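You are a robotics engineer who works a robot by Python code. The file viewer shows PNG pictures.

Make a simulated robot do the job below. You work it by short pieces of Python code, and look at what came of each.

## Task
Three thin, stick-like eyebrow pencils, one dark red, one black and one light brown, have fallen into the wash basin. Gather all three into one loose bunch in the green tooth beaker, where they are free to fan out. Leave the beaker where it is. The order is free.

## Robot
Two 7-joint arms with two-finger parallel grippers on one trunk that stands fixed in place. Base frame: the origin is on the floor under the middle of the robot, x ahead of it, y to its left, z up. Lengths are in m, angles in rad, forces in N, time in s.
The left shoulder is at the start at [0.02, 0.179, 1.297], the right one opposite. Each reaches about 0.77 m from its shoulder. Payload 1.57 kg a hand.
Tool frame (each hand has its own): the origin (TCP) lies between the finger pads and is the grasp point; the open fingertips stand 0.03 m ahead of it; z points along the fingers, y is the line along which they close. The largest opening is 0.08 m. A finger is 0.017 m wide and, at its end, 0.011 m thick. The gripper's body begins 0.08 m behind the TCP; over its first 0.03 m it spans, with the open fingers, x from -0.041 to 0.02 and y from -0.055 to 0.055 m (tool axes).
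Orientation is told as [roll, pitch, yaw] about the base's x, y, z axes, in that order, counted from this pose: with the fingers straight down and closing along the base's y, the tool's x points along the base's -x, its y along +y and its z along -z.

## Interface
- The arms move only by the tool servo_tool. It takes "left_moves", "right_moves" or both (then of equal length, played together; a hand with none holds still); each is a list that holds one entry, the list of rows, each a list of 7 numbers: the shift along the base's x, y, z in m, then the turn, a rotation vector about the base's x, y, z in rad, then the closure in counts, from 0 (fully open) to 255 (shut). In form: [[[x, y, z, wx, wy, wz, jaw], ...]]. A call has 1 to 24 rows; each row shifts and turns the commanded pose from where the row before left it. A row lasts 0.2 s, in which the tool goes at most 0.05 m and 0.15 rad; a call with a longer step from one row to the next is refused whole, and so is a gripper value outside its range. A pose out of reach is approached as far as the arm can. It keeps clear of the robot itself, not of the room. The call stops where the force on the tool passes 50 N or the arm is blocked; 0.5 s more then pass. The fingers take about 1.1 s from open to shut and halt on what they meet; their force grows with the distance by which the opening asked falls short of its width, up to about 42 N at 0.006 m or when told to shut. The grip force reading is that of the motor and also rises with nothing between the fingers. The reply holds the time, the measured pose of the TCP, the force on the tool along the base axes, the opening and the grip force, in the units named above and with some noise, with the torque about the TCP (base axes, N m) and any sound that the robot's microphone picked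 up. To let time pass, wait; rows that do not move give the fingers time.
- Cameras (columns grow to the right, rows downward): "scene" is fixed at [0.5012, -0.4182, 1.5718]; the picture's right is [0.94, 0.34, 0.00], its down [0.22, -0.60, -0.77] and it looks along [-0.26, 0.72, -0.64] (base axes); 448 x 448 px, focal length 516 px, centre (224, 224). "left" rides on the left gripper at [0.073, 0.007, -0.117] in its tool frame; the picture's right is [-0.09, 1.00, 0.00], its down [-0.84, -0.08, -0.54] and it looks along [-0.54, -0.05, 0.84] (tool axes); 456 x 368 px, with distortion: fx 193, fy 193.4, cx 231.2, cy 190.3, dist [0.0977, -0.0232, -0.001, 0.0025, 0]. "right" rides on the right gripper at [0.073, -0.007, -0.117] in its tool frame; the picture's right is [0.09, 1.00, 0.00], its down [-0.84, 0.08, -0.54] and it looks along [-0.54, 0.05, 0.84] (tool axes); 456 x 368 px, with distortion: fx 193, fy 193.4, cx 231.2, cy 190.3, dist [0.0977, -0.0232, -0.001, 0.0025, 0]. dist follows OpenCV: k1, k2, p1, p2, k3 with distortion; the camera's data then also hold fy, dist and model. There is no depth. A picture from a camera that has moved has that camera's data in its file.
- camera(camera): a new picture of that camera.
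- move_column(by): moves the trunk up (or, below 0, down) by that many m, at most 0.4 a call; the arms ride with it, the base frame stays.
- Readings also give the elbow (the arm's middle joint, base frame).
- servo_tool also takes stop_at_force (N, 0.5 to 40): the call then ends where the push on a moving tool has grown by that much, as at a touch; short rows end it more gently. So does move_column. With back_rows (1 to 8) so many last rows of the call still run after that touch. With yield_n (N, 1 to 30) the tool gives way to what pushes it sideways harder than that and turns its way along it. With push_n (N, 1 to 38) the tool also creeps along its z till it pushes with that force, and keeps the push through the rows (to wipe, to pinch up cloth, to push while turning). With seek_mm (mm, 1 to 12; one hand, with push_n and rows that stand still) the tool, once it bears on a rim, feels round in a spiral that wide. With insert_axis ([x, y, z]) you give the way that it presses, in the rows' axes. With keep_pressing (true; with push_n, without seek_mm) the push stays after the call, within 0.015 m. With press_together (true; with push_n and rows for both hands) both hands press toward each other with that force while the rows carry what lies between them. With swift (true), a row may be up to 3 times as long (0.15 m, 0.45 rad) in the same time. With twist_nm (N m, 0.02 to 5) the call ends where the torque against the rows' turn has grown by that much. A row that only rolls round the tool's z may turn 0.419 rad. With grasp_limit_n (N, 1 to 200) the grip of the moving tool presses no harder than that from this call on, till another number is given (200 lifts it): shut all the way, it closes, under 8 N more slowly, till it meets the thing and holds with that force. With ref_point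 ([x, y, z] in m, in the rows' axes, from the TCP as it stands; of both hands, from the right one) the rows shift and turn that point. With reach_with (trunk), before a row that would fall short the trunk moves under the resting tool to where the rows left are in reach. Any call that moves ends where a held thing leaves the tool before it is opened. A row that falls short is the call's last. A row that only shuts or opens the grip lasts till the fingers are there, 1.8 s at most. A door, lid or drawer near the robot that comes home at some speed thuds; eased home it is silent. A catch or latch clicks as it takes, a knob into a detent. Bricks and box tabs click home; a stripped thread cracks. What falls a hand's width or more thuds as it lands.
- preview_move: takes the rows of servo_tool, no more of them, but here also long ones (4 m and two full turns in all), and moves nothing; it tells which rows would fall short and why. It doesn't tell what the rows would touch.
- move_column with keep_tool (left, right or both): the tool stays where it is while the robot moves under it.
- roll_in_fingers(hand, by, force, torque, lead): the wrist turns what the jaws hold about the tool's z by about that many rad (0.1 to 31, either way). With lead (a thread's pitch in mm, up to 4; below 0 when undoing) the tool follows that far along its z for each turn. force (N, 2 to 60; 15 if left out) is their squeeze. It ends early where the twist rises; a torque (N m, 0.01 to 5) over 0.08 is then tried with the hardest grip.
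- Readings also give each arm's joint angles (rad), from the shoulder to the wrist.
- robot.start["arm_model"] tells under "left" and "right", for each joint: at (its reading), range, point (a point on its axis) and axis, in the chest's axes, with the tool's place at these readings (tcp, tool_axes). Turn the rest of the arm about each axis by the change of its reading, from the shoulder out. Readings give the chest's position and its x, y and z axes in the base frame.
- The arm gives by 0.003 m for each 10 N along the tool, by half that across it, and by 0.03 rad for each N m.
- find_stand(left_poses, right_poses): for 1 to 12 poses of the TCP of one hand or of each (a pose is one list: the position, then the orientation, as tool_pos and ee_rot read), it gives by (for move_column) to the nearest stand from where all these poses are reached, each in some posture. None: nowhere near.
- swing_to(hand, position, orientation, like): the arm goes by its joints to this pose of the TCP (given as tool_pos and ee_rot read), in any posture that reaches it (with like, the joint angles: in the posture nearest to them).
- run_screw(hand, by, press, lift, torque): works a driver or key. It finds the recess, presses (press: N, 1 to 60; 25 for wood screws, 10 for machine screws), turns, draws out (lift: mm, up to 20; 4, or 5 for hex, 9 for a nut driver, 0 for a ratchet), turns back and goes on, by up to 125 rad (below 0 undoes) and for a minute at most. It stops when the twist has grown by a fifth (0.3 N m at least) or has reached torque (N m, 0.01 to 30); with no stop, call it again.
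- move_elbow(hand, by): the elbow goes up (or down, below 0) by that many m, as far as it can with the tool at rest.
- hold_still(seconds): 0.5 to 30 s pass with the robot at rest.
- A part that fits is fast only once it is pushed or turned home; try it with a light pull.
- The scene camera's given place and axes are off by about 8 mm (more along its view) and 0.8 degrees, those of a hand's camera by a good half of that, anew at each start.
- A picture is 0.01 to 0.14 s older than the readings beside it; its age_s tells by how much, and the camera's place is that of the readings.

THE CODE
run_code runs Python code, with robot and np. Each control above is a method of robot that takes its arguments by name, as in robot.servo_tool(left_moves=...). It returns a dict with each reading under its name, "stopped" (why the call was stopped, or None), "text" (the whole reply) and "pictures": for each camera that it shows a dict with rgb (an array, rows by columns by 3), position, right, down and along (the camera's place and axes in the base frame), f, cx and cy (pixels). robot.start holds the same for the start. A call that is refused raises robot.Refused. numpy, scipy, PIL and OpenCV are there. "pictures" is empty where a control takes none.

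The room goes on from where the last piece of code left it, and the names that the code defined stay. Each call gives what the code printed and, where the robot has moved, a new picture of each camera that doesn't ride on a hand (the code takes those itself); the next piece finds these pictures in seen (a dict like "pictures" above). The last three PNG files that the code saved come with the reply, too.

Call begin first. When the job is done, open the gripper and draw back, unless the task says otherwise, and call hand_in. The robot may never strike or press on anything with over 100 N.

Request:
begin()

```text
The code runs in /workdir/runs/start0.
clock: 0.0
left_tool_pos: [0.2485, 0.3583, 1.2661]
left_ee_rot: [0.0, -0.002, 0.004]
left_contact_force: [-0.3, 1.2, 1.1]
left_wrist_torque: [0.0, 0.0, 0.0]
left_grip_width: 0.0799
left_gripper_force: 0.1
left_joint angles: [0.33, 1.775, 0.206, 2.039, -1.127, 1.943, -2.601]
left_elbow: [0.0238, 0.4639, 1.3667]
right_tool_pos: [0.3986, 0.0387, 1.3307]
right_ee_rot: [0.001, 0.0, -0.001]
right_contact_force: [0.0, -0.1, -0.4]
right_wrist_torque: [0.0, -0.04, 0.0]
right_grip_width: 0.0799
right_gripper_force: 0.0
right_joint angles: [2.044, 0.094, -1.4, 1.154, -1.203, 1.941, -1.972]
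right_elbow: [0.2777, -0.1766, 1.4339]
trunk travel left (down, up): [-0.35, 0.22]
chest position: [0.0004, 0.0006, 1.2971]
chest axes: [[1.0, 0.0002, 0.0], [-0.0002, 1.0, 0.0], [0.0, 0.0, 1.0]]
at 0 s; pictures: scene
```

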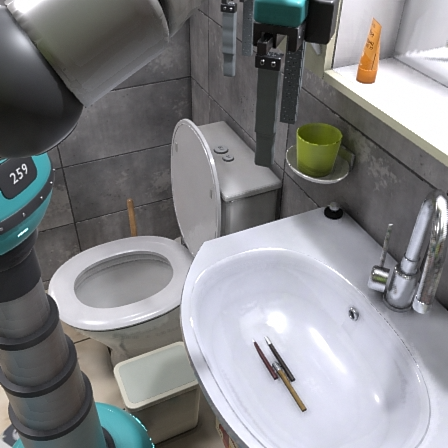

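```python
from PIL import Image
import cv2, json
print(robot.start.keys())
print(robot.start['arm_model'])
def save(p,name,s=2):
    im=Image.fromarray(p['rgb']); im=im.resize((im.width*s,im.height*s),Image.LANCZOS); im.save(name)
P={}
for c in ['scene','left','right']:
    r=robot.camera(camera=c); p=r['pictures'][c]; P[c]=p
    print(c,{k:v for k,v in p.items() if k!='rgb'})
    save(p,c+'.png',2)
```

```text
dict_keys(['stopped', 'text', 'clock', 'left_tool_pos', 'left_ee_rot', 'left_contact_force', 'left_wrist_torque', 'left_grip_width', 'left_gripper_force', 'left_joint angles', 'left_elbow', 'right_tool_pos', 'right_ee_rot', 'right_contact_force', 'right_wrist_torque', 'right_grip_width', 'right_gripper_force', 'right_joint angles', 'right_elbow', 'trunk travel left (down, up)', 'chest position', 'chest axes', 'pictures', 'arm_model'])
{'left': {'at': [0.32952, 1.77535, 0.20595, 2.03802, -1.12801, 1.94325, -2.60002], 'range': [[-1.15192, 2.96706], [-0.40143, 2.56563], [-2.56563, 2.56563], [0.03491, 2.51327], [-2.86234, 2.86234], [-2.00713, 2.00713], [-3.00197, 3.00197]], 'point': [[0.02, 0.1132, 0.0], [0.02, 0.1792, 0.0], [0.0143, 0.2648, 0.0168], [0.0253, 0.4632, 0.0703], [0.1033, 0.4463, 0.113], [0.2493, 0.3589, 0.1798], [0.2494, 0.3589, 0.1248]], 'axis': [[0.0, -1.0, 0.0], [0.9462, 0.0, 0.3236], [0.0657, -0.9792, -0.1921], [0.5036, 0.1988, -0.8408], [-0.7987, 0.4781, -0.3654], [0.5133, 0.8582, 0.0008], [-0.0017, 0.0001, 1.0]], 'slides': [False, False, False, False, False, False, False], 'tcp': [0.2496, 0.3589, -0.0302], 'tool_axes': [[-1.0, -0.0026, -0.0017], [-0.0026, 1.0, -0.0001], [0.0017, -0.0001, -1.0]]}, 'right': {'at': [2.04378, 0.09477, -1.3994, 1.15296, -1.20253, 1.94063, -1.97257], 'range': [[-1.15192, 2.96706], [-0.40143, 2.56563], [-2.56563, 2.56563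], [0.03491, 2.51327], [-2.86234, 2.86234], [-2.00713, 2.00713], [-3.00197, 3.00197]], 'point': [[0.02, -0.1132, 0.0], [0.02, -0.1792, 0.0], [0.0974, -0.1875, 0.0396], [0.2782, -0.179, 0.1376], [0.3324, -0.1189, 0.1782], [0.3991, 0.038, 0.2442], [0.3991, 0.038, 0.1892]], 'axis': [[0.0, -1.0, 0.0], [0.4555, 0.0, -0.8902], [0.8862, -0.0946, 0.4535], [-0.4632, -0.1697, 0.8698], [0.3645, 0.8582, 0.3615], [-0.9204, 0.3909, 0.0], [0.0, 0.0, -1.0]], 'slides': [False, False, False, False, False, False, False], 'tcp': [0.3991, 0.038, 0.0342], 'tool_axes': [[-1.0, -0.0001, 0.0], [-0.0001, 1.0, 0.0], [0.0, 0.0, -1.0]]}}
scene {'position': array([ 0.5012, -0.4182,  1.5718]), 'right': array([0.9407, 0.3391, 0.    ]), 'down': array([ 0.2173, -0.6028, -0.7677]), 'along': array([-0.2603,  0.7222, -0.6408]), 'f': 516.1, 'cx': 224.0, 'cy': 224.0, 'age_s': 0.091}
left {'position': array([0.178 , 0.3658, 1.3825]), 'right': array([9.080e-02, 9.959e-01, 1.000e-04]), 'down': array([ 0.8363, -0.0763,  0.5431]), 'along': array([ 0.5408, -0.0492, -0.8397]), 'f': 193.0, 'cx': 231.2, 'cy': 190.3, 'fy': 193.4, 'dist': array([ 0.0977, -0.0232, -0.001 ,  0.0025,  0.    ]), 'model': 'radial', 'age_s': 0.112}
right {'position': array([0.3259, 0.0314, 1.4482]), 'right': array([-9.260e-02,  9.957e-01,  5.000e-04]), 'down': array([0.8377, 0.0776, 0.5406]), 'along': array([ 0.5382,  0.0505, -0.8413]), 'f': 193.0, 'cx': 231.2, 'cy': 190.3, 'fy': 193.4, 'dist': array([ 0.0977, -0.0232, -0.001 ,  0.0025,  0.    ]), 'model': 'radial', 'age_s': 0.081}
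at 0 s; pictures: scene.png, left.png, right.png
```

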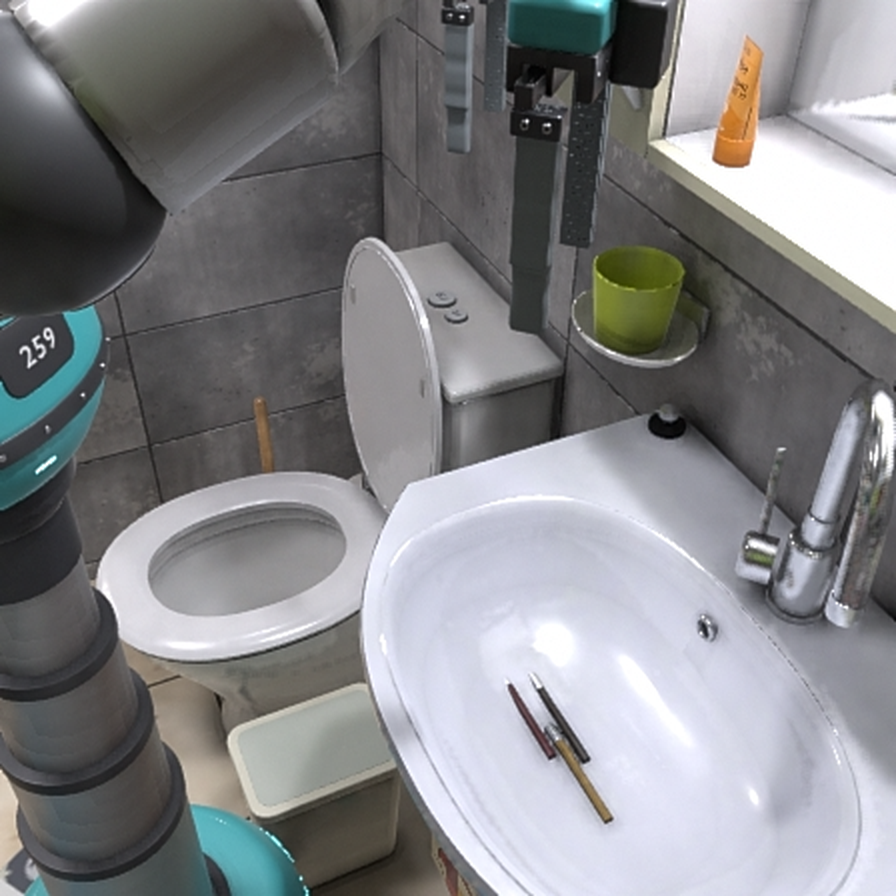

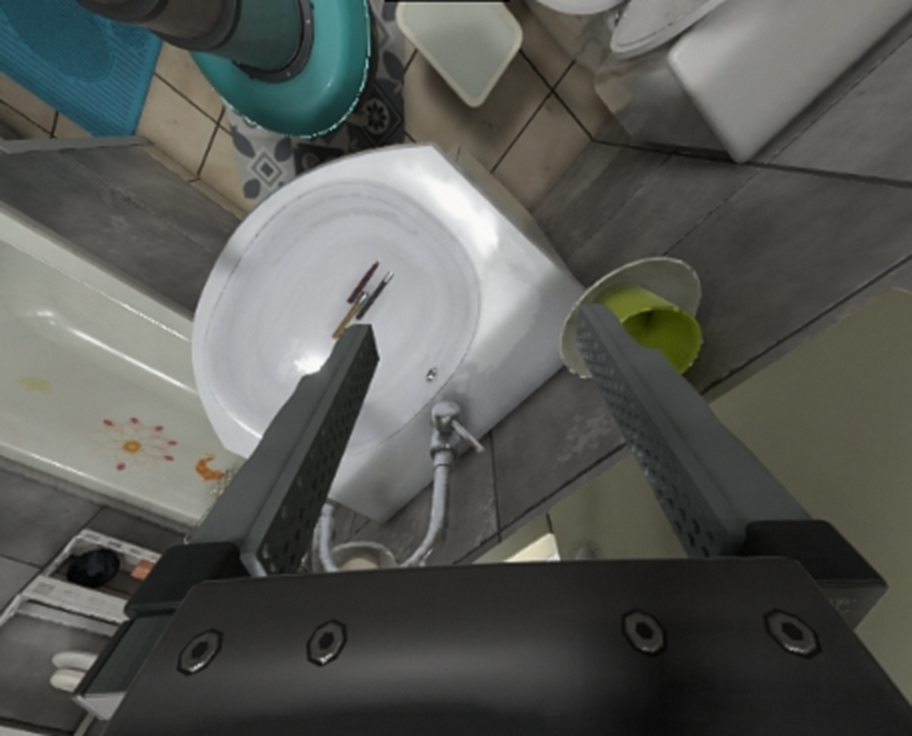

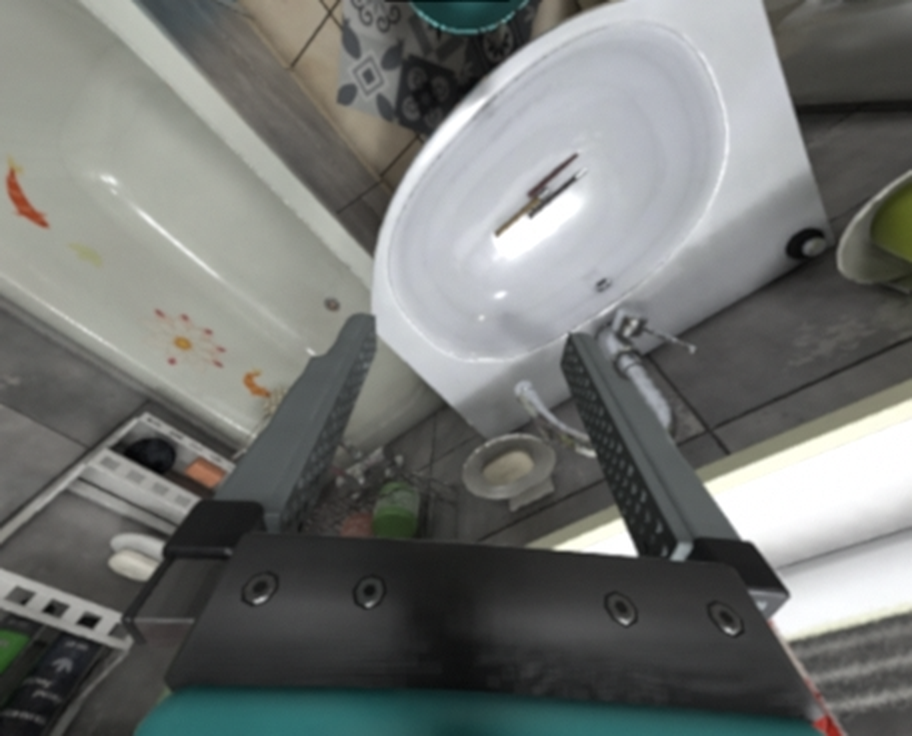

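```python
def ray(p,u,v):
    if 'dist' in p:
        K=np.array([[p['f'],0,p['cx']],[0,p['fy'],p['cy']],[0,0,1]])
        xy=cv2.undistortPointsIter(np.array([[[u,v]]],float),K,np.array(p['dist']),None,None,(cv2.TERM_CRITERIA_COUNT|cv2.TERM_CRITERIA_EPS,100,1e-9))[0,0]
    else: xy=[(u-p['cx'])/p['f'],(v-p['cy'])/p['f']]
    d=np.array(p['right'])*xy[0]+np.array(p['down'])*xy[1]+np.array(p['along'])
    return np.array(p['position']),d/np.linalg.norm(d)
def proj(p,X):
    d=np.array(X)-p['position']; c=np.array([d@p['right'],d@p['down'],d@p['along']])
    x,y=c[0]/c[2],c[1]/c[2]
    if 'dist' in p:
        k1,k2,p1,p2,k3=p['dist']; r2=x*x+y*y; f=1+k1*r2+k2*r2*r2+k3*r2**3
        x,y=x*f+2*p1*x*y+p2*(r2+2*x*x), y*f+p1*(r2+2*y*y)+2*p2*x*y
        return np.array([p['f']*x+p['cx'],p['fy']*y+p['cy']])
    return np.array([p['f']*x+p['cx'],p['f']*y+p['cy']])
def tri(obs):
    A=np.zeros((3,3));b=np.zeros(3);R=[]
    for p,u,v in obs:
        o,d=ray(p,u,v);M=np.eye(3)-np.outer(d,d);A+=M;b+=M@o;R.append((o,M))
    X=np.linalg.solve(A,b)
    return X,[round(float(np.linalg.norm(M@(X-o))),4) for o,M in R]
def onz(p,u,v,z):
    o,d=ray(p,u,v); return o+d*(z-o[2])/d[2]
from PIL import ImageDraw
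def crop(p,box,s,name=None,grid=10):
    im=Image.fromarray(p['rgb']).crop(box); im=im.resize((im.width*s,im.height*s),Image.BICUBIC)
    d=ImageDraw.Draw(im)
    for u in range((box[0]//grid+1)*grid,box[2],grid):
        x=(u-box[0]+.5)*s; d.line([x,0,x,8],fill=(255,0,0)); d.text((x+2,8),str(u),fill=(255,0,0))
    for v in range((box[1]//grid+1)*grid,box[3],grid):
        y=(v-box[1]+.5)*s; d.line([0,y,8,y],fill=(255,0,0)); d.text((10,y-4),str(v),fill=(255,0,0))
    if name: im.save(name)
    return im
crop(P['scene'],(230,325,330,425),8,'a.png')
crop(P['left'],(140,110,220,190),10,'b.png')
crop(P['right'],(230,55,310,135),10,'c.png')
np.set_printoptions(precision=4,suppress=True)
print('red tip',tri([(P['scene'],254,340),(P['left'],189,130),(P['right'],290,75)]))
print('black tip',tri([(P['scene'],266,337),(P['left'],196,135),(P['right'],292,85)]))
print('brown end',tri([(P['scene'],305,411),(P['left'],167,168),(P['right'],248,118)]))
print('beaker',tri([(P['scene'],319,135),(P['left'],329,172)]))
```

```text
red tip (array([0.344 , 0.2111, 0.7349]), [0.0062, 0.0036, 0.0043])
black tip (array([0.3656, 0.2285, 0.7298]), [0.007, 0.0017, 0.0053])
brown end (array([0.4759, 0.0996, 0.7285]), [0.0082, 0.0032, 0.0066])
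beaker (array([0.3722, 0.5383, 1.0305]), [0.007, 0.007])
at 0 s; pictures: a.png, b.png, c.png
```

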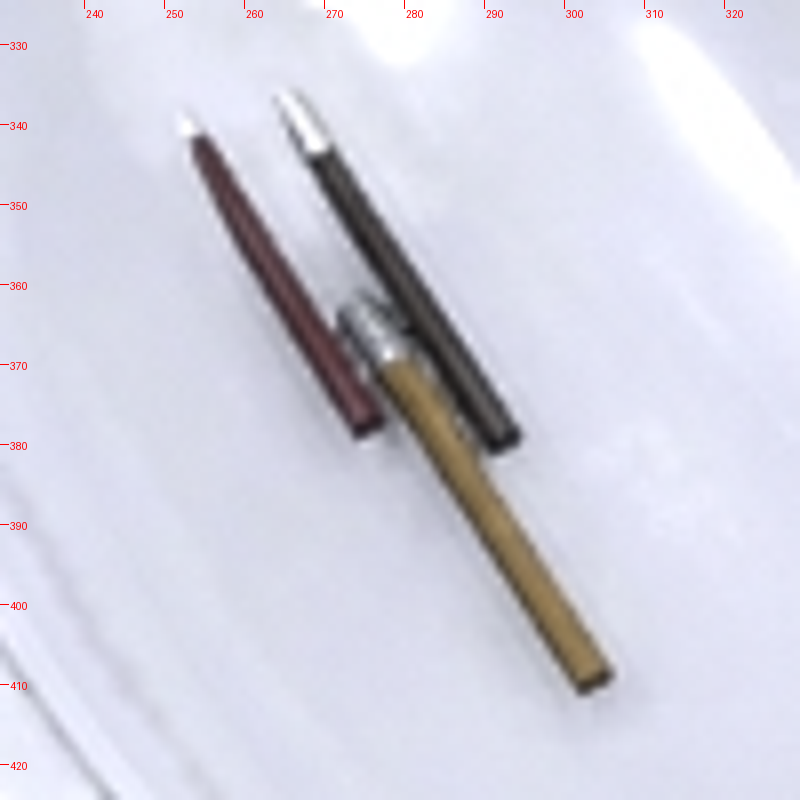

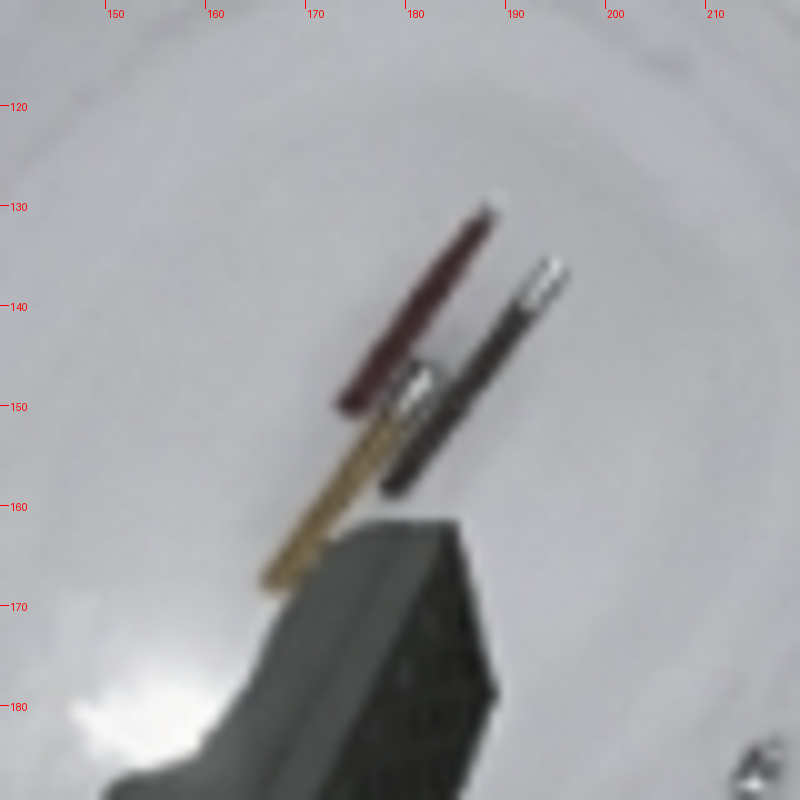

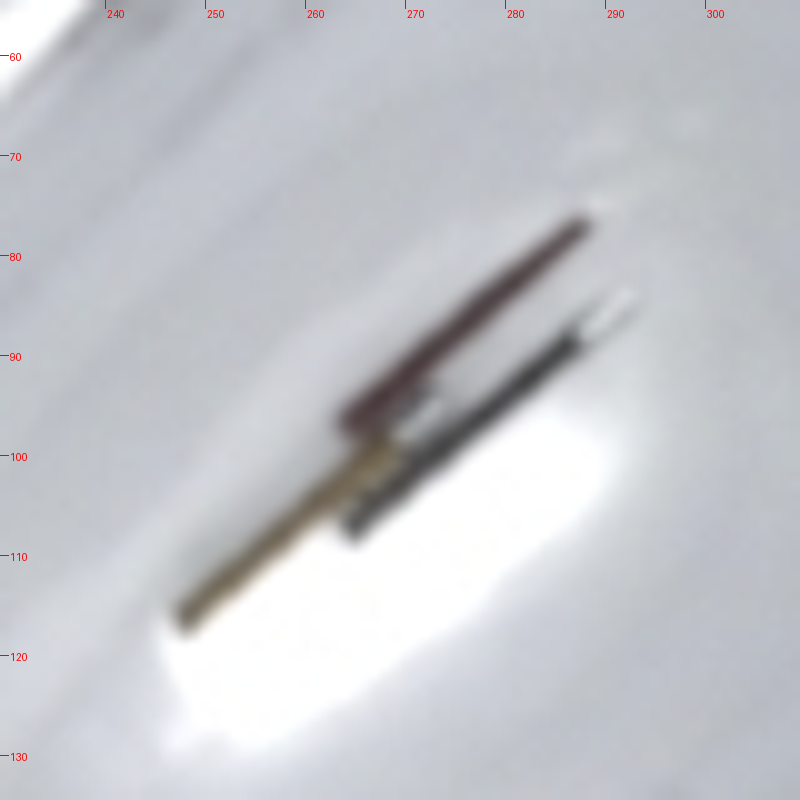

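```python
crop(P['scene'],(240,0,448,230),4,'a.png',20)
crop(P['left'],(200,100,456,300),4,'b.png',20)
crop(P['right'],(240,60,456,330),4,'c.png',20)
S,L,Rr=P['scene'],P['left'],P['right']
print('overflow',tri([(S,353.5,313),(L,215.5,187),(Rr,301,142)]))
print('knob',tri([(S,334,207),(Rr,407,122)]))
print('lever tip',tri([(S,390,225),(L,241,225),(Rr,346,174)]))
print('spout',tri([(S,421,308),(L,163,253),(Rr,261,194)]))
print('front left corner',tri([(S,204,241),(L,215,72)]))
print('red end',tri([(S,275.5,378),(L,174,150.5),(Rr,264,97.5)]))
print('black end',tri([(S,292,380),(L,178.5,158.5),(Rr,264,107.5)]))
print('brown cap',tri([(S,274,362),(L,182,146),(Rr,273,93.5)]))
```

```text
overflow (array([0.5198, 0.2784, 0.8143]), [0.0079, 0.0051, 0.0033])
knob (array([0.4274, 0.5287, 0.8607]), [0.0053, 0.0053])
lever tip (array([0.5458, 0.3562, 0.9803]), [0.0078, 0.0069, 0.001])
spout (array([0.6029, 0.1352, 1.0155]), [0.0056, 0.0014, 0.0043])
front left corner (array([0.1923, 0.3255, 0.8543]), [0.0033, 0.0033])
red end (array([0.4089, 0.1435, 0.7331]), [0.0079, 0.0039, 0.0052])
black end (array([0.4392, 0.1506, 0.7318]), [0.008, 0.0048, 0.0041])
brown cap (array([0.3959, 0.1736, 0.7334]), [0.0057, 0.0035, 0.0022])
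at 0 s; pictures: a.png, b.png, c.png
```

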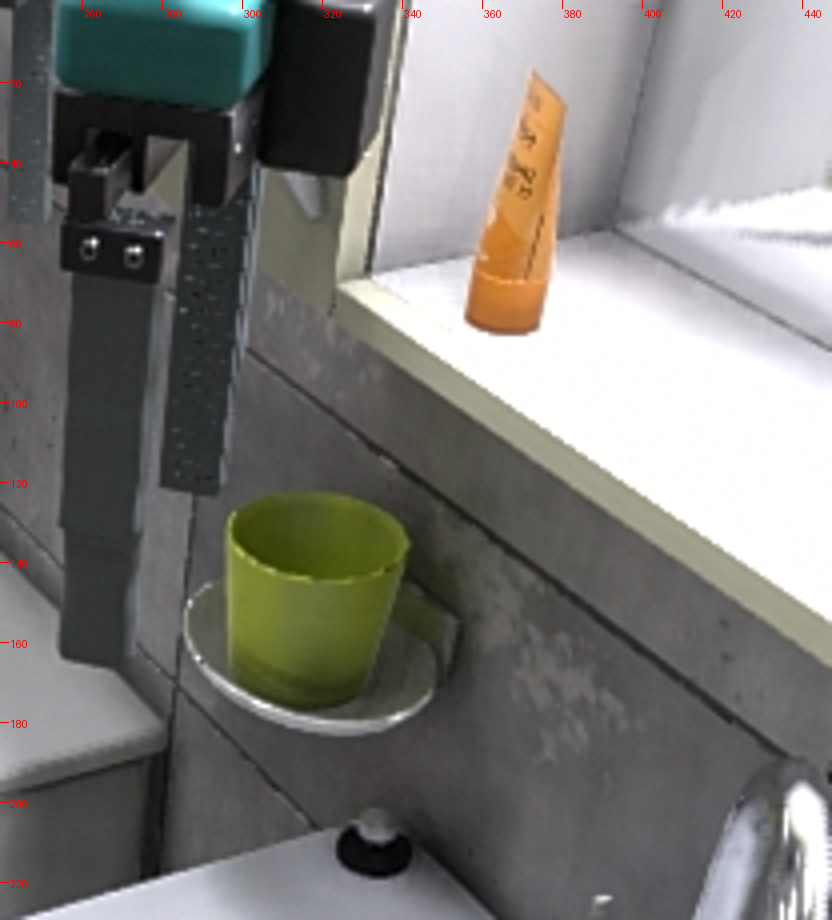

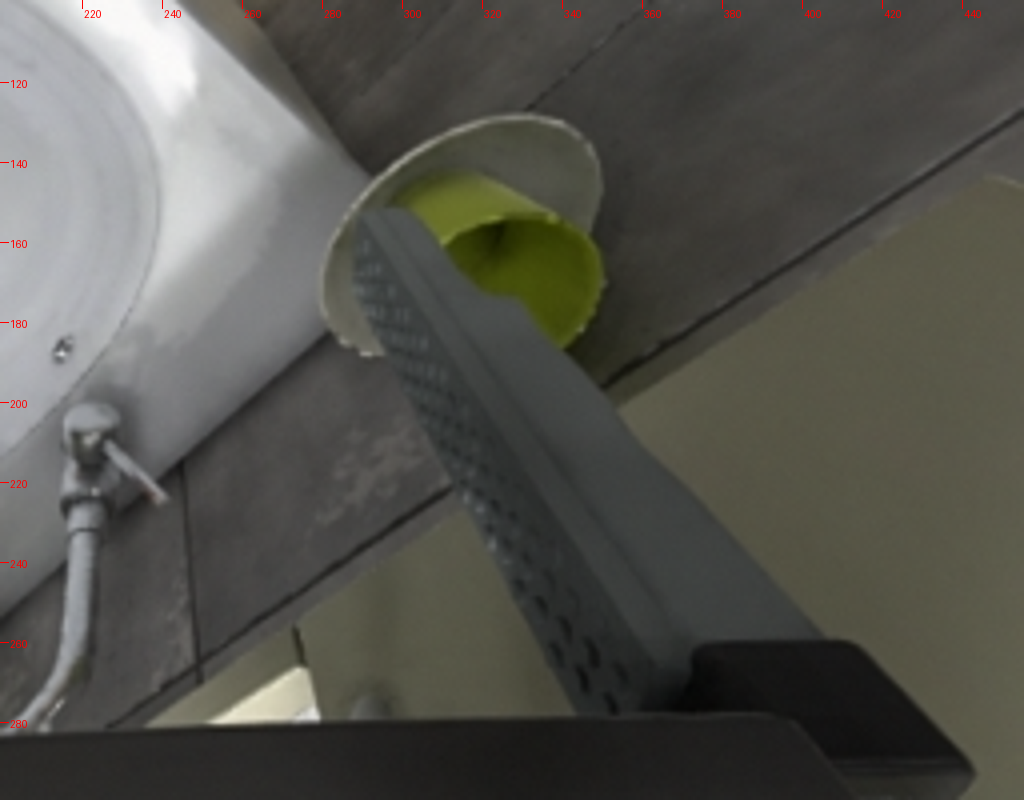

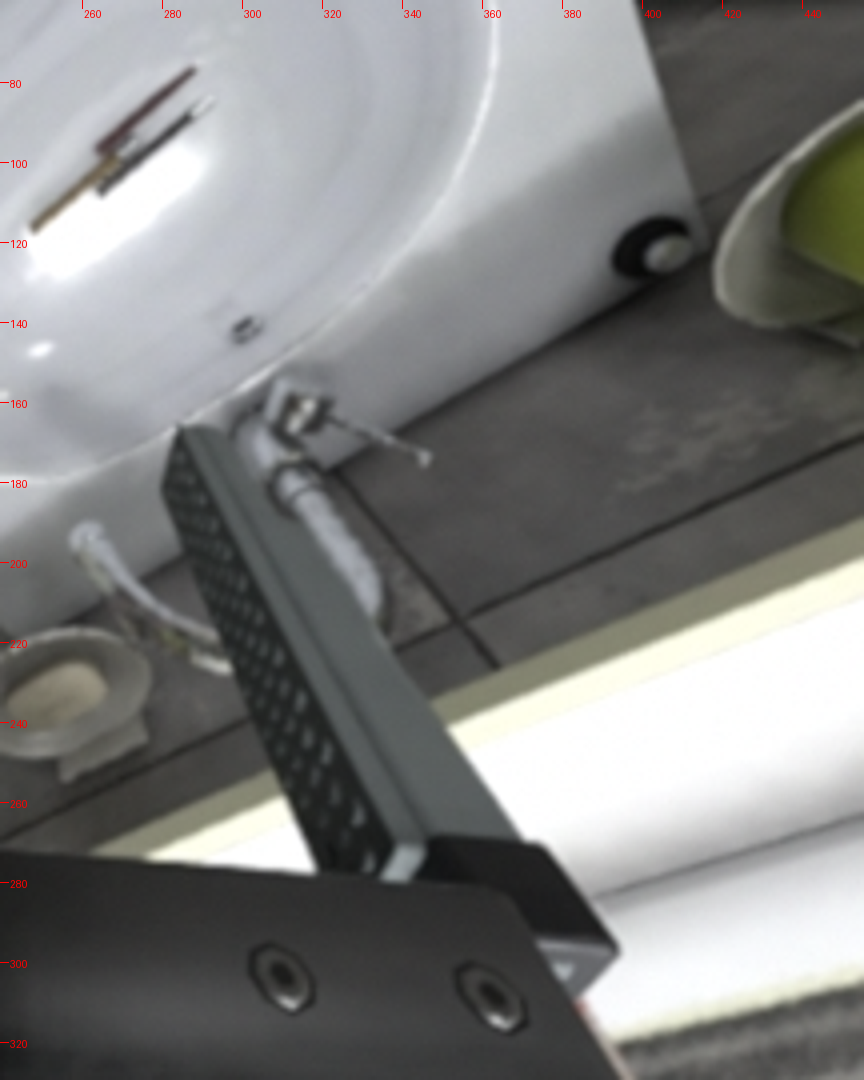

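```python
print('cab corner',tri([(S,324,71),(L,274,266)]))
print('cab corner bottom',tri([(S,323.5,78),(L,273,256)]))
for z in [1.15,1.18,1.2]:
    print(z,'door bottom',[onz(L,u,v,z) for u,v in [(447,143),(354,201),(273,256)]],[onz(S,u,v,z) for u,v in [(324,78),(447,166)]])
for z in [1.03,1.04]:
    print('rim',[onz(S,u,v,z) for u,v in [(296,132),(341.5,136),(318,122),(320,144)]])
    print('rimL',[onz(L,u,v,z) for u,v in [(310,160),(328,153),(350,167),(341,186)]])
print('wall',onz(Rr,417,122,0.85),onz(Rr,322,177,0.85),onz(L,245,214,.85),onz(L,200,253,.85))
print('beaker base',[onz(S,u,v,0.95) for u,v in [(297,166),(332,168),(315,176)]])
```

```text
cab corner (array([0.3842, 0.3962, 1.2288]), [0.0055, 0.0055])
cab corner bottom (array([0.3844, 0.398 , 1.2154]), [0.0048, 0.0048])
1.15 door bottom [array([0.286 , 0.6056, 1.15  ]), array([0.362 , 0.5256, 1.15  ]), array([0.4749, 0.4143, 1.15  ])] [array([0.3623, 0.5361, 1.15  ]), array([0.5938, 0.2941, 1.15  ])]
1.18 door bottom [array([0.272 , 0.5746, 1.18  ]), array([0.3383, 0.505 , 1.18  ]), array([0.4366, 0.4081, 1.18  ])] [array([0.3722, 0.4682, 1.18  ]), array([0.5872, 0.2435, 1.18  ])]
1.2 door bottom [array([0.2628, 0.554 , 1.2   ]), array([0.3224, 0.4912, 1.2   ]), array([0.4111, 0.4039, 1.2   ])] [array([0.3788, 0.423 , 1.2   ]), array([0.5828, 0.2097, 1.2   ])]
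rim [array([0.3208, 0.5246, 1.03  ]), array([0.4128, 0.5404, 1.03  ]), array([0.3551, 0.5823, 1.03  ]), array([0.3776, 0.4942, 1.03  ])]
rimL [array([0.3494, 0.5036, 1.03  ]), array([0.3384, 0.5345, 1.03  ]), array([0.3724, 0.5808, 1.03  ]), array([0.4153, 0.5735, 1.03  ])]
rim [array([0.3241, 0.5072, 1.04  ]), array([0.4144, 0.5227, 1.04  ]), array([0.3578, 0.5638, 1.04  ]), array([0.3799, 0.4774, 1.04  ])]
rimL [array([0.3445, 0.4997, 1.04  ]), array([0.3338, 0.5297, 1.04  ]), array([0.3669, 0.5747, 1.04  ]), array([0.4086, 0.5676, 1.04  ])]
wall [0.4322 0.569  0.85  ] [0.6256 0.3743 0.85  ] [0.6253 0.3744 0.85  ] [0.8139 0.1791 0.85  ]
beaker base [array([0.3311, 0.5214, 0.95  ]), array([0.4041, 0.5394, 0.95  ]), array([0.376, 0.497, 0.95 ])]
at 0 s; pictures: none, as the robot has not moved
```

```python
from scipy.spatial.transform import Rotation as Rot
R0=np.diag([-1.,1,-1])
def rpy2R(r): return Rot.from_euler('xyz',r).as_matrix()@R0
def R2rpy(R): return Rot.from_matrix(R@R0).as_euler('xyz')
n_=np.array([0.714,0.70,0]); n_/=np.linalg.norm(n_); t_=np.array([n_[1],-n_[0],0]); up=np.array([0,0,1.])
def W(t,n,z): return t*t_+n*n_+z*up
def tn(X): return np.array([X@t_,X@n_,X[2]])
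def Rxz(x,z):
    z=np.array(z,float);z/=np.linalg.norm(z);x=np.array(x,float);x=x-z*(x@z);x/=np.linalg.norm(x);return np.c_[x,np.cross(z,x),z]
last=robot.start
def state():
    global last
    last=robot.camera(camera='scene'); return last
r=state(); print(r.keys())
AM=robot.start['arm_model']
def fk(h,q,chest=np.array([0,0,1.297])):
    m=AM[h];R=np.eye(3);T=np.zeros(3);pts=[]
    for i in range(7):
        p=np.array(m['point'][i]);a=np.array(m['axis'][i]);a/=np.linalg.norm(a)
        pts.append(R@p+T+chest)
        Ri=Rot.from_rotvec(a*(q[i]-m['at'][i])).as_matrix()
        T=R@(p-Ri@p)+T;R=R@Ri
    return R@np.array(m['tcp'])+T+chest,R@np.array(m['tool_axes']).T,pts
from scipy.optimize import least_squares
def ik(h,X,R,q0,chest=np.array([0,0,1.297]),w=0.003):
    rg=np.array(AM[h]['range']);q0=np.clip(q0,rg[:,0]+1e-3,rg[:,1]-1e-3)
    def f(q):
        x,r,_=fk(h,q,chest);return np.r_[x-X,0.3*Rot.from_matrix(r@R.T).as_rotvec(),w*(q-q0)]
    s=least_squares(f,q0,bounds=(rg[:,0],rg[:,1]));return s.x,np.linalg.norm(s.fun[:6])
Rg=Rxz(-t_,-up); Rb=Rxz(up,n_)
q=np.array(AM['left']['at'])
for nm,X,R in [('above',W(0.11,0.39,0.95),Rg),('grasp',W(0.11,0.39,0.76),Rg),('grasp2',W(0.23,0.41,0.76),Rg),('pre',W(-0.12,0.48,1.14),Rb),('beaker',W(-0.124,0.62,1.05),Rb)]:
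    q,e=ik('left',X,R,q);print(nm,X,q.round(2),round(e,4),fk('left',q)[2][3])
    print(robot.find_stand(left_poses=[list(X)+list(R2rpy(R))])['text'])
print('bowl',[tn(onz(S,u,v,0.85)) for u,v in [(192,300),(215,258),(265,248),(320,265),(400,330),(429,400),(205,360),(235,430)]])
```

```text
dict_keys(['stopped', 'text', 'taken', 'pictures'])
above [0.3555 0.1945 0.95  ] [ 0.84  0.92 -1.14  1.95 -2.02  1.56 -3.  ] 0.0003 [0.1752 0.3952 1.175 ]
by: 0.0
grasp [0.3555 0.1945 0.76  ] [ 0.96  0.67 -1.84  1.38 -2.02  0.88 -3.  ] 0.0003 [0.216  0.3396 1.1505]
by: -0.1
grasp2 [0.4538 0.1228 0.76  ] [ 1.2   0.25 -2.25  1.   -1.58  0.71 -3.  ] 0.0287 [0.2813 0.2301 1.1755]
by: -0.3
pre [0.2587 0.4217 1.14  ] [ 2.09  0.19 -2.57  2.51 -1.79  2.01 -3.  ] 0.196 [0.2822 0.2181 1.421 ]
solution.py:74: UserWarning: Gimbal lock detected. Setting third angle to zero since it is not possible to uniquely determine all angles.
by: 0.1
beaker [0.3559 0.5226 1.05  ] [ 1.17  0.72 -2.57  1.47 -2.86  2.01 -3.  ] 0.1893 [0.2219 0.359  1.185 ]
by: 0.0
bowl [array([0.0387, 0.2797, 0.85  ]), array([-0.0467,  0.364 ,  0.85  ]), array([-0.031 ,  0.4701,  0.85  ]), array([0.0589, 0.5461, 0.85  ]), array([0.2551, 0.5849, 0.85  ]), array([0.3825, 0.5368, 0.85  ]), array([0.1703, 0.25  , 0.85  ]), array([0.3016, 0.2424, 0.85  ])]
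at 0 s; pictures: scene
```

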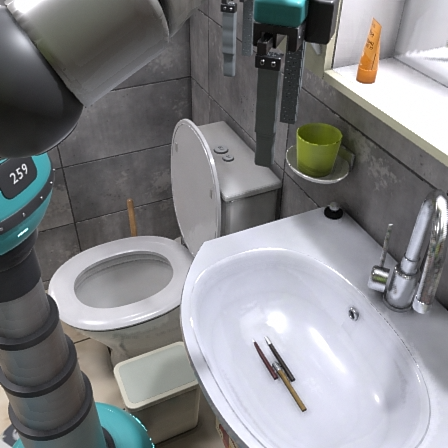

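```python
import warnings; warnings.filterwarnings('ignore')
rg=np.array(AM['left']['range'])
def margin(q): return np.min(np.minimum(q-rg[:,0],rg[:,1]-q))
def ikm(X,R,q0,cz=1.297):
    ch=np.array([0,0,cz]);mid=rg.mean(1);hw=(rg[:,1]-rg[:,0])/2
    q0=np.clip(q0,rg[:,0]+1e-3,rg[:,1]-1e-3)
    def f(q):
        x,r,_=fk('left',q,ch);return np.r_[x-X,0.3*Rot.from_matrix(r@R.T).as_rotvec(),0.004*((q-mid)/hw)**3]
    s=least_squares(f,q0,bounds=(rg[:,0],rg[:,1]),max_nfev=60);return s.x,np.linalg.norm(s.fun[:6])
rng=np.random.default_rng(0)
def sols(X,R,cz,N=14):
    out=[]
    for i in range(N):
        q,e=ikm(X,R,rng.uniform(rg[:,0],rg[:,1]),cz)
        if e<0.003 and not any(np.linalg.norm(q-o)<0.5 for o in out): out.append(q)
    for q in out: print('   ',q.round(2),round(margin(q),2),fk('left',q,np.array([0,0,cz]))[2][3].round(2))
for cz in [1.2]:
  for nm,X,R in [('grasp',W(0.11,0.39,0.76),Rg),('beaker',W(-0.124,0.62,1.05),Rb),('graspB',W(0.11,0.39,0.76),Rxz(t_,-up)),('beakerB',W(-0.124,0.62,1.05),Rxz(-up,n_))]:
    print(cz,nm);sols(X,R,cz)
```

```text
1.2 grasp
    [ 0.35  0.63 -0.66  1.73 -2.43  1.62  2.97] 0.03 [0.13 0.34 0.98]
    [ 1.22  0.83 -1.91  1.73 -1.95  1.03 -2.89] 0.11 [0.22 0.38 1.12]
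    [ 0.73  0.83 -1.24  1.73  0.98 -1.35  0.07] 0.66 [0.17 0.38 1.05]
    [ 1.01  0.86 -1.63  1.73  1.11 -1.17  0.18] 0.79 [0.2  0.38 1.09]
1.2 beaker
    [2.88 1.28 2.54 2.18 2.76 1.51 2.44] 0.02 [0.06 0.46 1.26]
    [-0.48  0.68  0.48  2.18 -0.51 -0.88 -1.93] 0.33 [-0.06  0.37  1.  ]
    [-0.52  0.73  0.47  2.18  2.62  0.91  1.28] 0.24 [-0.06  0.38  1.01]
    [ 1.51 -0.16  2.12  2.18  0.49 -1.36  1.15] 0.24 [0.31 0.16 1.17]
    [ 0.37 -0.21  1.1   2.18  0.39 -0.75  2.41] 0.19 [0.14 0.14 0.93]
    [ 0.37 -0.22  1.11  2.18 -2.75  0.76 -0.74] 0.12 [0.14 0.14 0.93]
1.2 graspB
    [ 0.99  0.86 -1.6   1.73 -2.04  1.18  0.17] 0.78 [0.2  0.38 1.08]
    [ 0.16  0.22 -0.16  1.73  0.25 -1.85  2.54] 0.16 [0.09 0.24 0.92]
    [ 0.21 -0.3   0.35  1.73  2.78  1.82 -1.18] 0.08 [0.1  0.1  0.93]
1.2 beakerB
    [ 0.69  1.72 -1.39  2.18 -0.46 -1.4   2.2 ] 0.33 [0.01 0.47 1.21]
    [ 0.71  1.72 -1.41  2.18  2.68  1.4  -0.94] 0.19 [0.01 0.47 1.21]
    [-0.25  0.34  0.61  2.18 -0.3  -0.71  0.66] 0.33 [-0.02  0.29  0.93]
    [ 0.62 -0.31  1.32  2.18 -2.64  0.87  2.07] 0.1 [0.19 0.12 0.97]
    [-0.57  0.81  0.46  2.18  2.6   0.95 -1.77] 0.26 [-0.06  0.4   1.02]
    [ 2.84  1.26  2.57  2.18  2.77  1.52 -0.68] 0.0 [0.06 0.46 1.26]
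at 0 s; pictures: none, as the robot has not moved
```

```python
last=robot.start
JAW={'left':0,'right':0}
def pose(h): return np.array(last[h+'_tool_pos']),rpy2R(last[h+'_ee_rot'])
def show(h='left'):
    X,R=pose(h)
    print('t=%.1f'%last['clock'],'stop',last['stopped'],'X',X,'tn',tn(X),'F',last[h+'_contact_force'],'w',last[h+'_grip_width'],'gf',last[h+'_gripper_force'],'q',last[h+'_joint angles'],'cz',last['chest position'][2] if 'chest position' in last else None)
def rows_to(h,X=None,R=None,jaw=None,step=0.03,rstep=0.1,frm=None):
    X0,Rr0=pose(h) if frm is None else frm
    d=np.zeros(3) if X is None else np.array(X)-X0
    w=np.zeros(3) if R is None else Rot.from_matrix(R@Rr0.T).as_rotvec()
    N=int(max(1,np.ceil(np.linalg.norm(d)/step),np.ceil(np.linalg.norm(w)/rstep)))
    j=JAW[h] if jaw is None else jaw
    return [[float(a) for a in np.r_[d/N,w/N]]+[j] for i in range(N)]
def move(h,X=None,R=None,jaw=None,step=0.03,rstep=0.1,quiet=False,**kw):
    global last
    rows=rows_to(h,X,R,jaw,step,rstep)
    if jaw is not None: JAW[h]=jaw
    for i in range(0,len(rows),24):
        last=robot.servo_tool(**{h+'_moves':[rows[i:i+24]]},**kw)
        if last['stopped']: break
    if not quiet: show(h)
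    return last
move('right',[0.32,-0.10,1.33])
print(last['text'])
q0=np.array(last['left_joint angles'])
way=[q0,np.array([0.75,1.2,-0.9,2.0,-1.8,1.7,-2.6]),np.array([0.95,0.9,-1.3,2.0,-1.8,0.0,-1.8]),np.array([0.95,0.9,-1.3,2.0,1.2,0.0,-0.2]),np.array([0.95,0.9,-1.3,2.0,1.2,-1.5,0.0])]
for a,b in zip(way[:-1],way[1:]):
    for s in [0,.25,.5,.75,1]:
        x,R,pts=fk('left',a+(b-a)*s); print(s,'tip',tn(x+0.03*R[:,2]).round(2),(x+0.03*R[:,2]).round(2),'wrist',tn(pts[5]).round(2),pts[5].round(2),'z',R[:,2].round(2))
```

```text
t=1.7 stop None X [ 0.3193 -0.1002  1.3293] tn [0.2951 0.1579 1.3293] F [1.0, 1.1, 0.6] w 0.0799 gf 0.0 q [2.276, 0.654, -1.602, 1.798, -0.925, 1.817, -1.925] cz 1.2967
clock: 1.7
left_tool_pos: [0.2486, 0.3584, 1.2662]
left_ee_rot: [0.0, -0.002, 0.004]
left_contact_force: [-0.4, 0.2, 0.3]
left_wrist_torque: [0.02, 0.01, 0.02]
left_grip_width: 0.0799
left_gripper_force: 0.0
left_joint angles: [0.33, 1.777, 0.208, 2.037, -1.126, 1.943, -2.601]
left_elbow: [0.0238, 0.4639, 1.3667]
right_tool_pos: [0.3193, -0.1002, 1.3293]
right_ee_rot: [0.003, -0.002, -0.001]
right_contact_force: [1.0, 1.1, 0.6]
right_wrist_torque: [0.0, 0.0, 0.0]
right_grip_width: 0.0799
right_gripper_force: 0.0
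right_joint angles: [2.276, 0.654, -1.602, 1.798, -0.925, 1.817, -1.925]
right_elbow: [0.2116, -0.3336, 1.4557]
right joints allow a turn about the tool's z of: [5.411, -1.222]
trunk travel left (down, up): [-0.35, 0.22]
chest position: [0.0005, 0.0008, 1.2967]
chest axes: [[1.0, 0.0, -0.0001], [0.0, 1.0, -0.0001], [0.0001, 0.0001, 1.0]]
0 tip [-0.08  0.43  1.24] [0.25 0.36 1.24] wrist [-0.08  0.43  1.48] [0.25 0.36 1.48] z [ 0. -0. -1.]
0.25 tip [-0.07  0.45  1.17] [0.27 0.37 1.17] wrist [-0.08  0.46  1.41] [0.28 0.38 1.41] z [-0.03 -0.04 -1.  ]
0.5 tip [-0.05  0.46  1.1 ] [0.29 0.36 1.1 ] wrist [-0.05  0.48  1.34] [0.31 0.37 1.34] z [-0.08 -0.05 -1.  ]
0.75 tip [-0.03  0.45  1.03] [0.3  0.33 1.03] wrist [-0.01  0.47  1.27] [0.33 0.34 1.27] z [-0.12 -0.03 -0.99]
1 tip [0.01 0.43 0.97] [0.31 0.3  0.97] wrist [0.03 0.45 1.21] [0.34 0.29 1.21] z [-0.13  0.03 -0.99]
0 tip [0.01 0.43 0.97] [0.31 0.3  0.97] wrist [0.03 0.45 1.21] [0.34 0.29 1.21] z [-0.13  0.03 -0.99]
0.25 tip [0.12 0.41 0.97] [0.38 0.19 0.97] wrist [0.06 0.43 1.2 ] [0.35 0.26 1.2 ] z [ 0.13 -0.28 -0.95]
0.5 tip [0.23 0.37 1.  ] [0.43 0.09 1.  ] wrist [0.08 0.41 1.18] [0.35 0.23 1.18] z [ 0.33 -0.57 -0.75]
0.75 tip [0.31 0.33 1.07] [0.45 0.01 1.07] wrist [0.1  0.39 1.17] [0.35 0.2  1.17] z [ 0.45 -0.78 -0.44]
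1 tip [0.35 0.3  1.15] [ 0.46 -0.04  1.15] wrist [0.12 0.36 1.16] [0.34 0.17 1.16] z [ 0.49 -0.87 -0.05]
0 tip [0.35 0.3  1.15] [ 0.46 -0.04  1.15] wrist [0.12 0.36 1.16] [0.34 0.17 1.16] z [ 0.49 -0.87 -0.05]
0.25 tip [0.35 0.3  1.15] [ 0.46 -0.04  1.15] wrist [0.12 0.36 1.16] [0.34 0.17 1.16] z [ 0.49 -0.87 -0.05]
0.5 tip [0.35 0.3  1.15] [ 0.46 -0.04  1.15] wrist [0.12 0.36 1.16] [0.34 0.17 1.16] z [ 0.49 -0.87 -0.05]
0.75 tip [0.35 0.3  1.15] [ 0.46 -0.04  1.15] wrist [0.12 0.36 1.16] [0.34 0.17 1.16] z [ 0.49 -0.87 -0.05]
1 tip [0.35 0.3  1.15] [ 0.46 -0.04  1.15] wrist [0.12 0.36 1.16] [0.34 0.17 1.16] z [ 0.49 -0.87 -0.05]
0 tip [0.35 0.3  1.15] [ 0.46 -0.04  1.15] wrist [0.12 0.36 1.16] [0.34 0.17 1.16] z [ 0.49 -0.87 -0.05]
0.25 tip [0.33 0.3  1.06] [ 0.44 -0.02  1.06] wrist [0.12 0.36 1.16] [0.34 0.17 1.16] z [ 0.43 -0.81 -0.41]
0.5 tip [0.28 0.31 0.99] [0.42 0.02 0.99] wrist [0.12 0.36 1.16] [0.34 0.17 1.16] z [ 0.3  -0.63 -0.72]
0.75 tip [0.2  0.33 0.94] [0.38 0.08 0.94] wrist [0.12 0.36 1.16] [0.34 0.17 1.16] z [ 0.14 -0.36 -0.92]
1 tip [0.12 0.35 0.92] [0.33 0.16 0.92] wrist [0.12 0.36 1.16] [0.34 0.17 1.16] z [-0.05 -0.05 -1.  ]
at 2 s; pictures: scene
```

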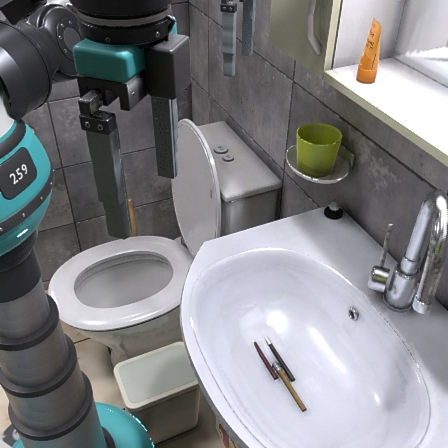

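```python
def pic(c='left',name=None,s=2):
    p=robot.camera(camera=c)['pictures'][c]
    if name: save(p,name,s)
    return p
move('left',W(-0.04,0.38,1.18))
L1=pic('left','a.png')
move('left',W(0.08,0.36,1.0))
L2=pic('left','b.png')
print(last['text'])
```

```text
t=3.0 stop None X [0.2445 0.2936 1.1812] tn [-0.0385  0.3801  1.1812] F [0.0, -0.5, -0.5] w 0.0799 gf 0.1 q [0.206, 1.794, 0.082, 2.353, -1.211, 1.62, -2.363] cz 1.2973
t=5.1 stop None X [0.3145 0.1938 0.996 ] tn [0.0818 0.3602 0.996 ] F [1.1, -0.4, -0.2] w 0.0799 gf 0.1 q [-1.011, 2.403, 0.487, 2.187, -1.593, 0.792, -1.908] cz 1.2973
clock: 5.1
left_tool_pos: [0.3145, 0.1938, 0.996]
left_ee_rot: [0.0, -0.002, 0.004]
left_contact_force: [1.1, -0.4, -0.2]
left_wrist_torque: [-0.02, 0.02, -0.02]
left_grip_width: 0.0799
left_gripper_force: 0.1
left_joint angles: [-1.011, 2.403, 0.487, 2.187, -1.593, 0.792, -1.908]
left_elbow: [0.2231, 0.3632, 1.3979]
right_tool_pos: [0.3194, -0.0998, 1.3294]
right_ee_rot: [0.001, 0.0, -0.001]
right_contact_force: [-0.6, 0.0, -0.9]
right_wrist_torque: [0.02, 0.04, 0.0]
right_grip_width: 0.0799
right_gripper_force: 0.1
right_joint angles: [2.274, 0.651, -1.602, 1.796, -0.925, 1.817, -1.923]
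right_elbow: [0.206, -0.332, 1.4569]
left joints allow a turn about the tool's z of: [1.047, -4.887]
trunk travel left (down, up): [-0.35, 0.22]
chest position: [0.0003, 0.0007, 1.2973]
chest axes: [[1.0, 0.0, 0.0001], [0.0, 1.0, -0.0001], [-0.0001, 0.0001, 1.0]]
at 5 s; pictures: scene, a.png, b.png
```

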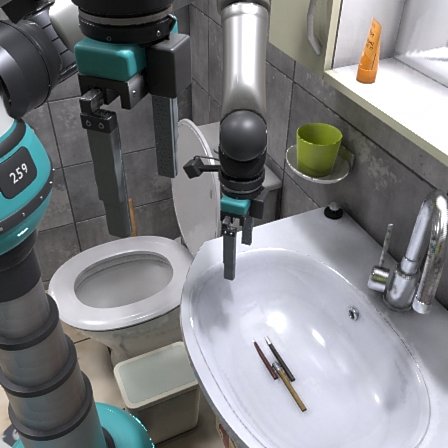

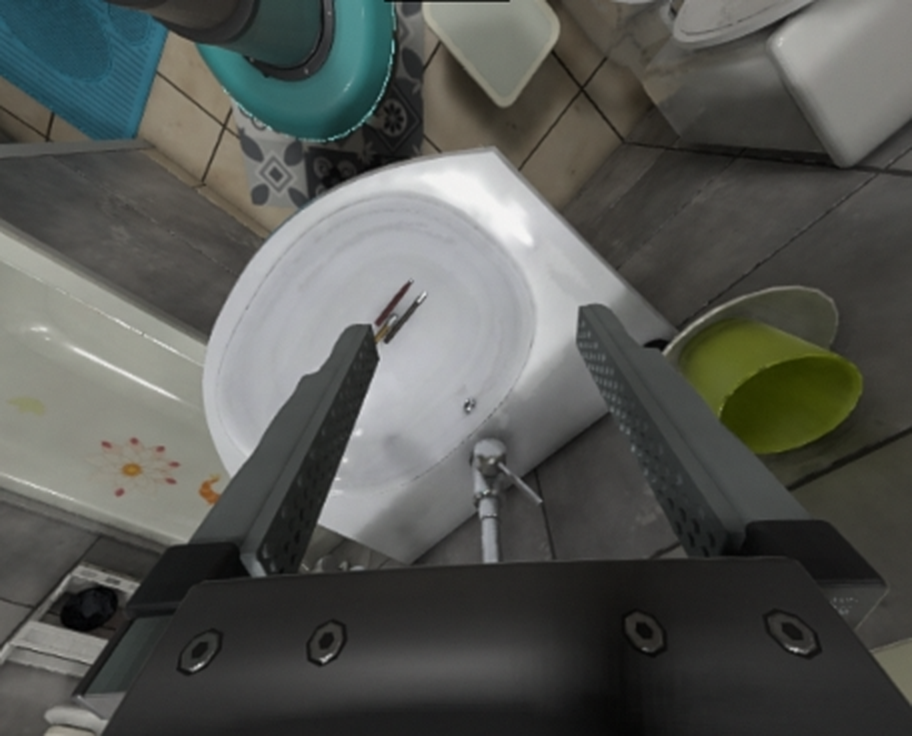

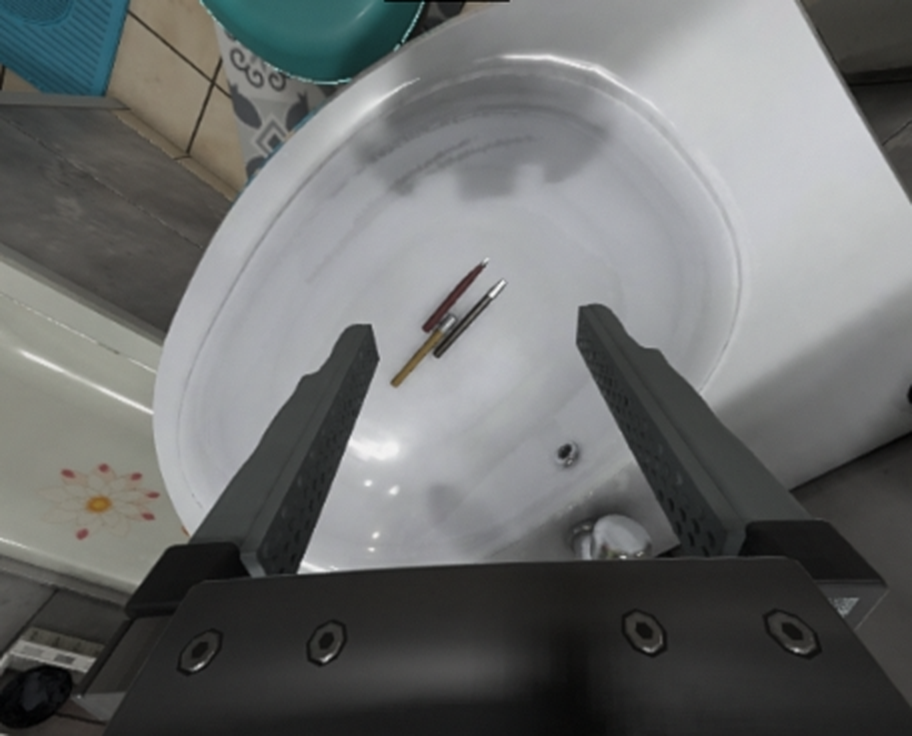

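```python
last=robot.move_elbow(hand='left',by=-0.2); show(); print(last['left_elbow'])
q0=np.array(last['left_joint angles'])
way=[q0,np.array([0.95,0.9,-1.3,2.0,-1.8,0.0,-1.8])]
for a,b in zip(way[:-1],way[1:]):
    for s in [0,.25,.5,.75,1]:
        x,R,pts=fk('left',a+(b-a)*s); print(s,'tip',tn(x+0.03*R[:,2]).round(2),(x+0.03*R[:,2]).round(2),'wrist',tn(pts[5]).round(2),pts[5].round(2),'z',R[:,2].round(2))
```

```text
t=6.0 stop None X [0.3145 0.1941 0.9965] tn [0.0816 0.3605 0.9965] F [-0.2, 0.1, -0.3] w 0.0799 gf 0.1 q [-1.147, 2.257, 0.693, 2.19, -1.665, 0.979, -1.923] cz 1.2968
[0.2108, 0.395, 1.3575]
0 tip [0.08 0.36 0.97] [0.31 0.19 0.97] wrist [0.08 0.36 1.21] [0.31 0.19 1.21] z [ 0. -0. -1.]
0.25 tip [0.05 0.46 1.  ] [0.37 0.29 1.  ] wrist [-0.02  0.44  1.23] [0.3  0.32 1.23] z [ 0.29 -0.13 -0.95]
0.5 tip [0.09 0.48 1.01] [0.41 0.27 1.01] wrist [-0.07  0.45  1.19] [0.27 0.36 1.19] z [ 0.56 -0.37 -0.74]
0.75 tip [0.22 0.43 1.05] [0.46 0.14 1.05] wrist [-0.    0.42  1.15] [0.3  0.3  1.15] z [ 0.66 -0.64 -0.39]
1 tip [0.35 0.3  1.15] [ 0.46 -0.04  1.15] wrist [0.12 0.36 1.16] [0.34 0.17 1.16] z [ 0.49 -0.87 -0.05]
at 6 s; pictures: scene
```

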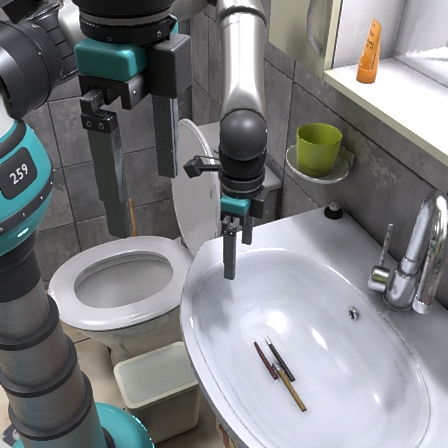

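```python
def chest(): return np.array(last['chest position'])
def swing(q):
    global last
    x,R,_=fk('left',np.array(q),chest())
    last=robot.swing_to(hand='left',position=[float(a) for a in x],orientation=[float(a) for a in R2rpy(R)],like=[float(a) for a in q]); show()
way=[q0,np.array([-0.1,1.6,-0.3,2.35,-1.7,0.6,-1.9]),np.array([0.95,0.9,-1.3,2.0,-1.8,0.6,-1.8])]
for a,b in zip(way[:-1],way[1:]):
    for s in [0,.25,.5,.75,1]:
        x,R,pts=fk('left',a+(b-a)*s); print(s,'tip',tn(x+0.03*R[:,2]).round(2),(x+0.03*R[:,2]).round(2),'wrist',tn(pts[5]).round(2),pts[5].round(2),'z',R[:,2].round(2))
swing(way[1])
```

```text
0 tip [0.08 0.36 0.97] [0.31 0.19 0.97] wrist [0.08 0.36 1.21] [0.31 0.19 1.21] z [ 0. -0. -1.]
0.25 tip [0.05 0.4  0.99] [0.32 0.24 0.99] wrist [0.03 0.39 1.22] [0.3  0.25 1.22] z [ 0.09 -0.05 -0.99]
0.5 tip [0.04 0.41 1.  ] [0.32 0.25 1.  ] wrist [-0.02  0.4   1.23] [0.28 0.29 1.23] z [ 0.19 -0.17 -0.97]
0.75 tip [0.06 0.39 1.01] [0.32 0.23 1.01] wrist [-0.04  0.4   1.22] [0.25 0.31 1.22] z [ 0.28 -0.32 -0.9 ]
1 tip [0.1  0.36 1.02] [0.33 0.18 1.02] wrist [-0.05  0.38  1.21] [0.24 0.3  1.21] z [ 0.37 -0.51 -0.78]
0 tip [0.1  0.36 1.02] [0.33 0.18 1.02] wrist [-0.05  0.38  1.21] [0.24 0.3  1.21] z [ 0.37 -0.51 -0.78]
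0.25 tip [0.13 0.37 1.01] [0.36 0.16 1.01] wrist [-0.03  0.39  1.18] [0.26 0.3  1.18] z [ 0.42 -0.58 -0.7 ]
0.5 tip [0.19 0.35 1.01] [0.38 0.12 1.01] wrist [0.   0.39 1.16] [0.28 0.27 1.16] z [ 0.41 -0.66 -0.63]
0.75 tip [0.24 0.32 1.01] [0.4  0.05 1.01] wrist [0.06 0.38 1.15] [0.32 0.23 1.15] z [ 0.36 -0.72 -0.59]
1 tip [0.3  0.29 1.02] [ 0.41 -0.01  1.02] wrist [0.12 0.36 1.16] [0.34 0.17 1.16] z [ 0.29 -0.75 -0.59]
t=8.5 stop None X [0.3177 0.1971 1.0422] tn [0.0817 0.3648 1.0422] F [-0.7, -0.6, -0.5] w 0.0799 gf 0.0 q [-0.234, 1.58, -0.171, 2.342, -1.714, 0.613, -1.899] cz 1.2999
at 8 s; pictures: scene
```

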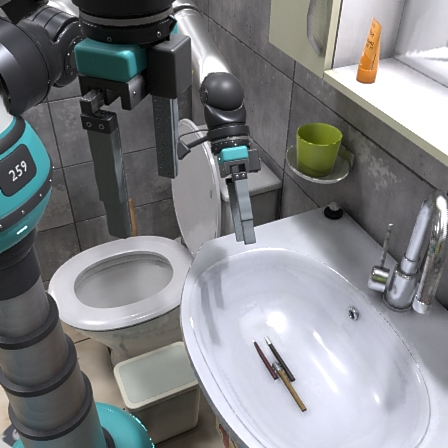

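```python
swing([0.95,0.9,-1.3,2.0,-1.8,0.6,-1.8])
swing([0.95,0.9,-1.3,2.0,-1.8,0.15,-1.8])
```

```text
t=11.3 stop None X [0.4023 0.0121 1.0384] tn [0.273  0.2957 1.0384] F [0.7, 0.7, -0.2] w 0.0799 gf 0.1 q [0.922, 0.89, -1.264, 1.997, -1.81, 0.623, -1.806] cz 1.3
t=12.7 stop None X [ 0.4377 -0.0143  1.1217] tn [0.3166 0.3025 1.1217] F [0.0, -0.6, -0.4] w 0.0799 gf 0.1 q [0.916, 0.895, -1.257, 2.005, -1.801, 0.18, -1.812] cz 1.3001
at 13 s; pictures: scene
```

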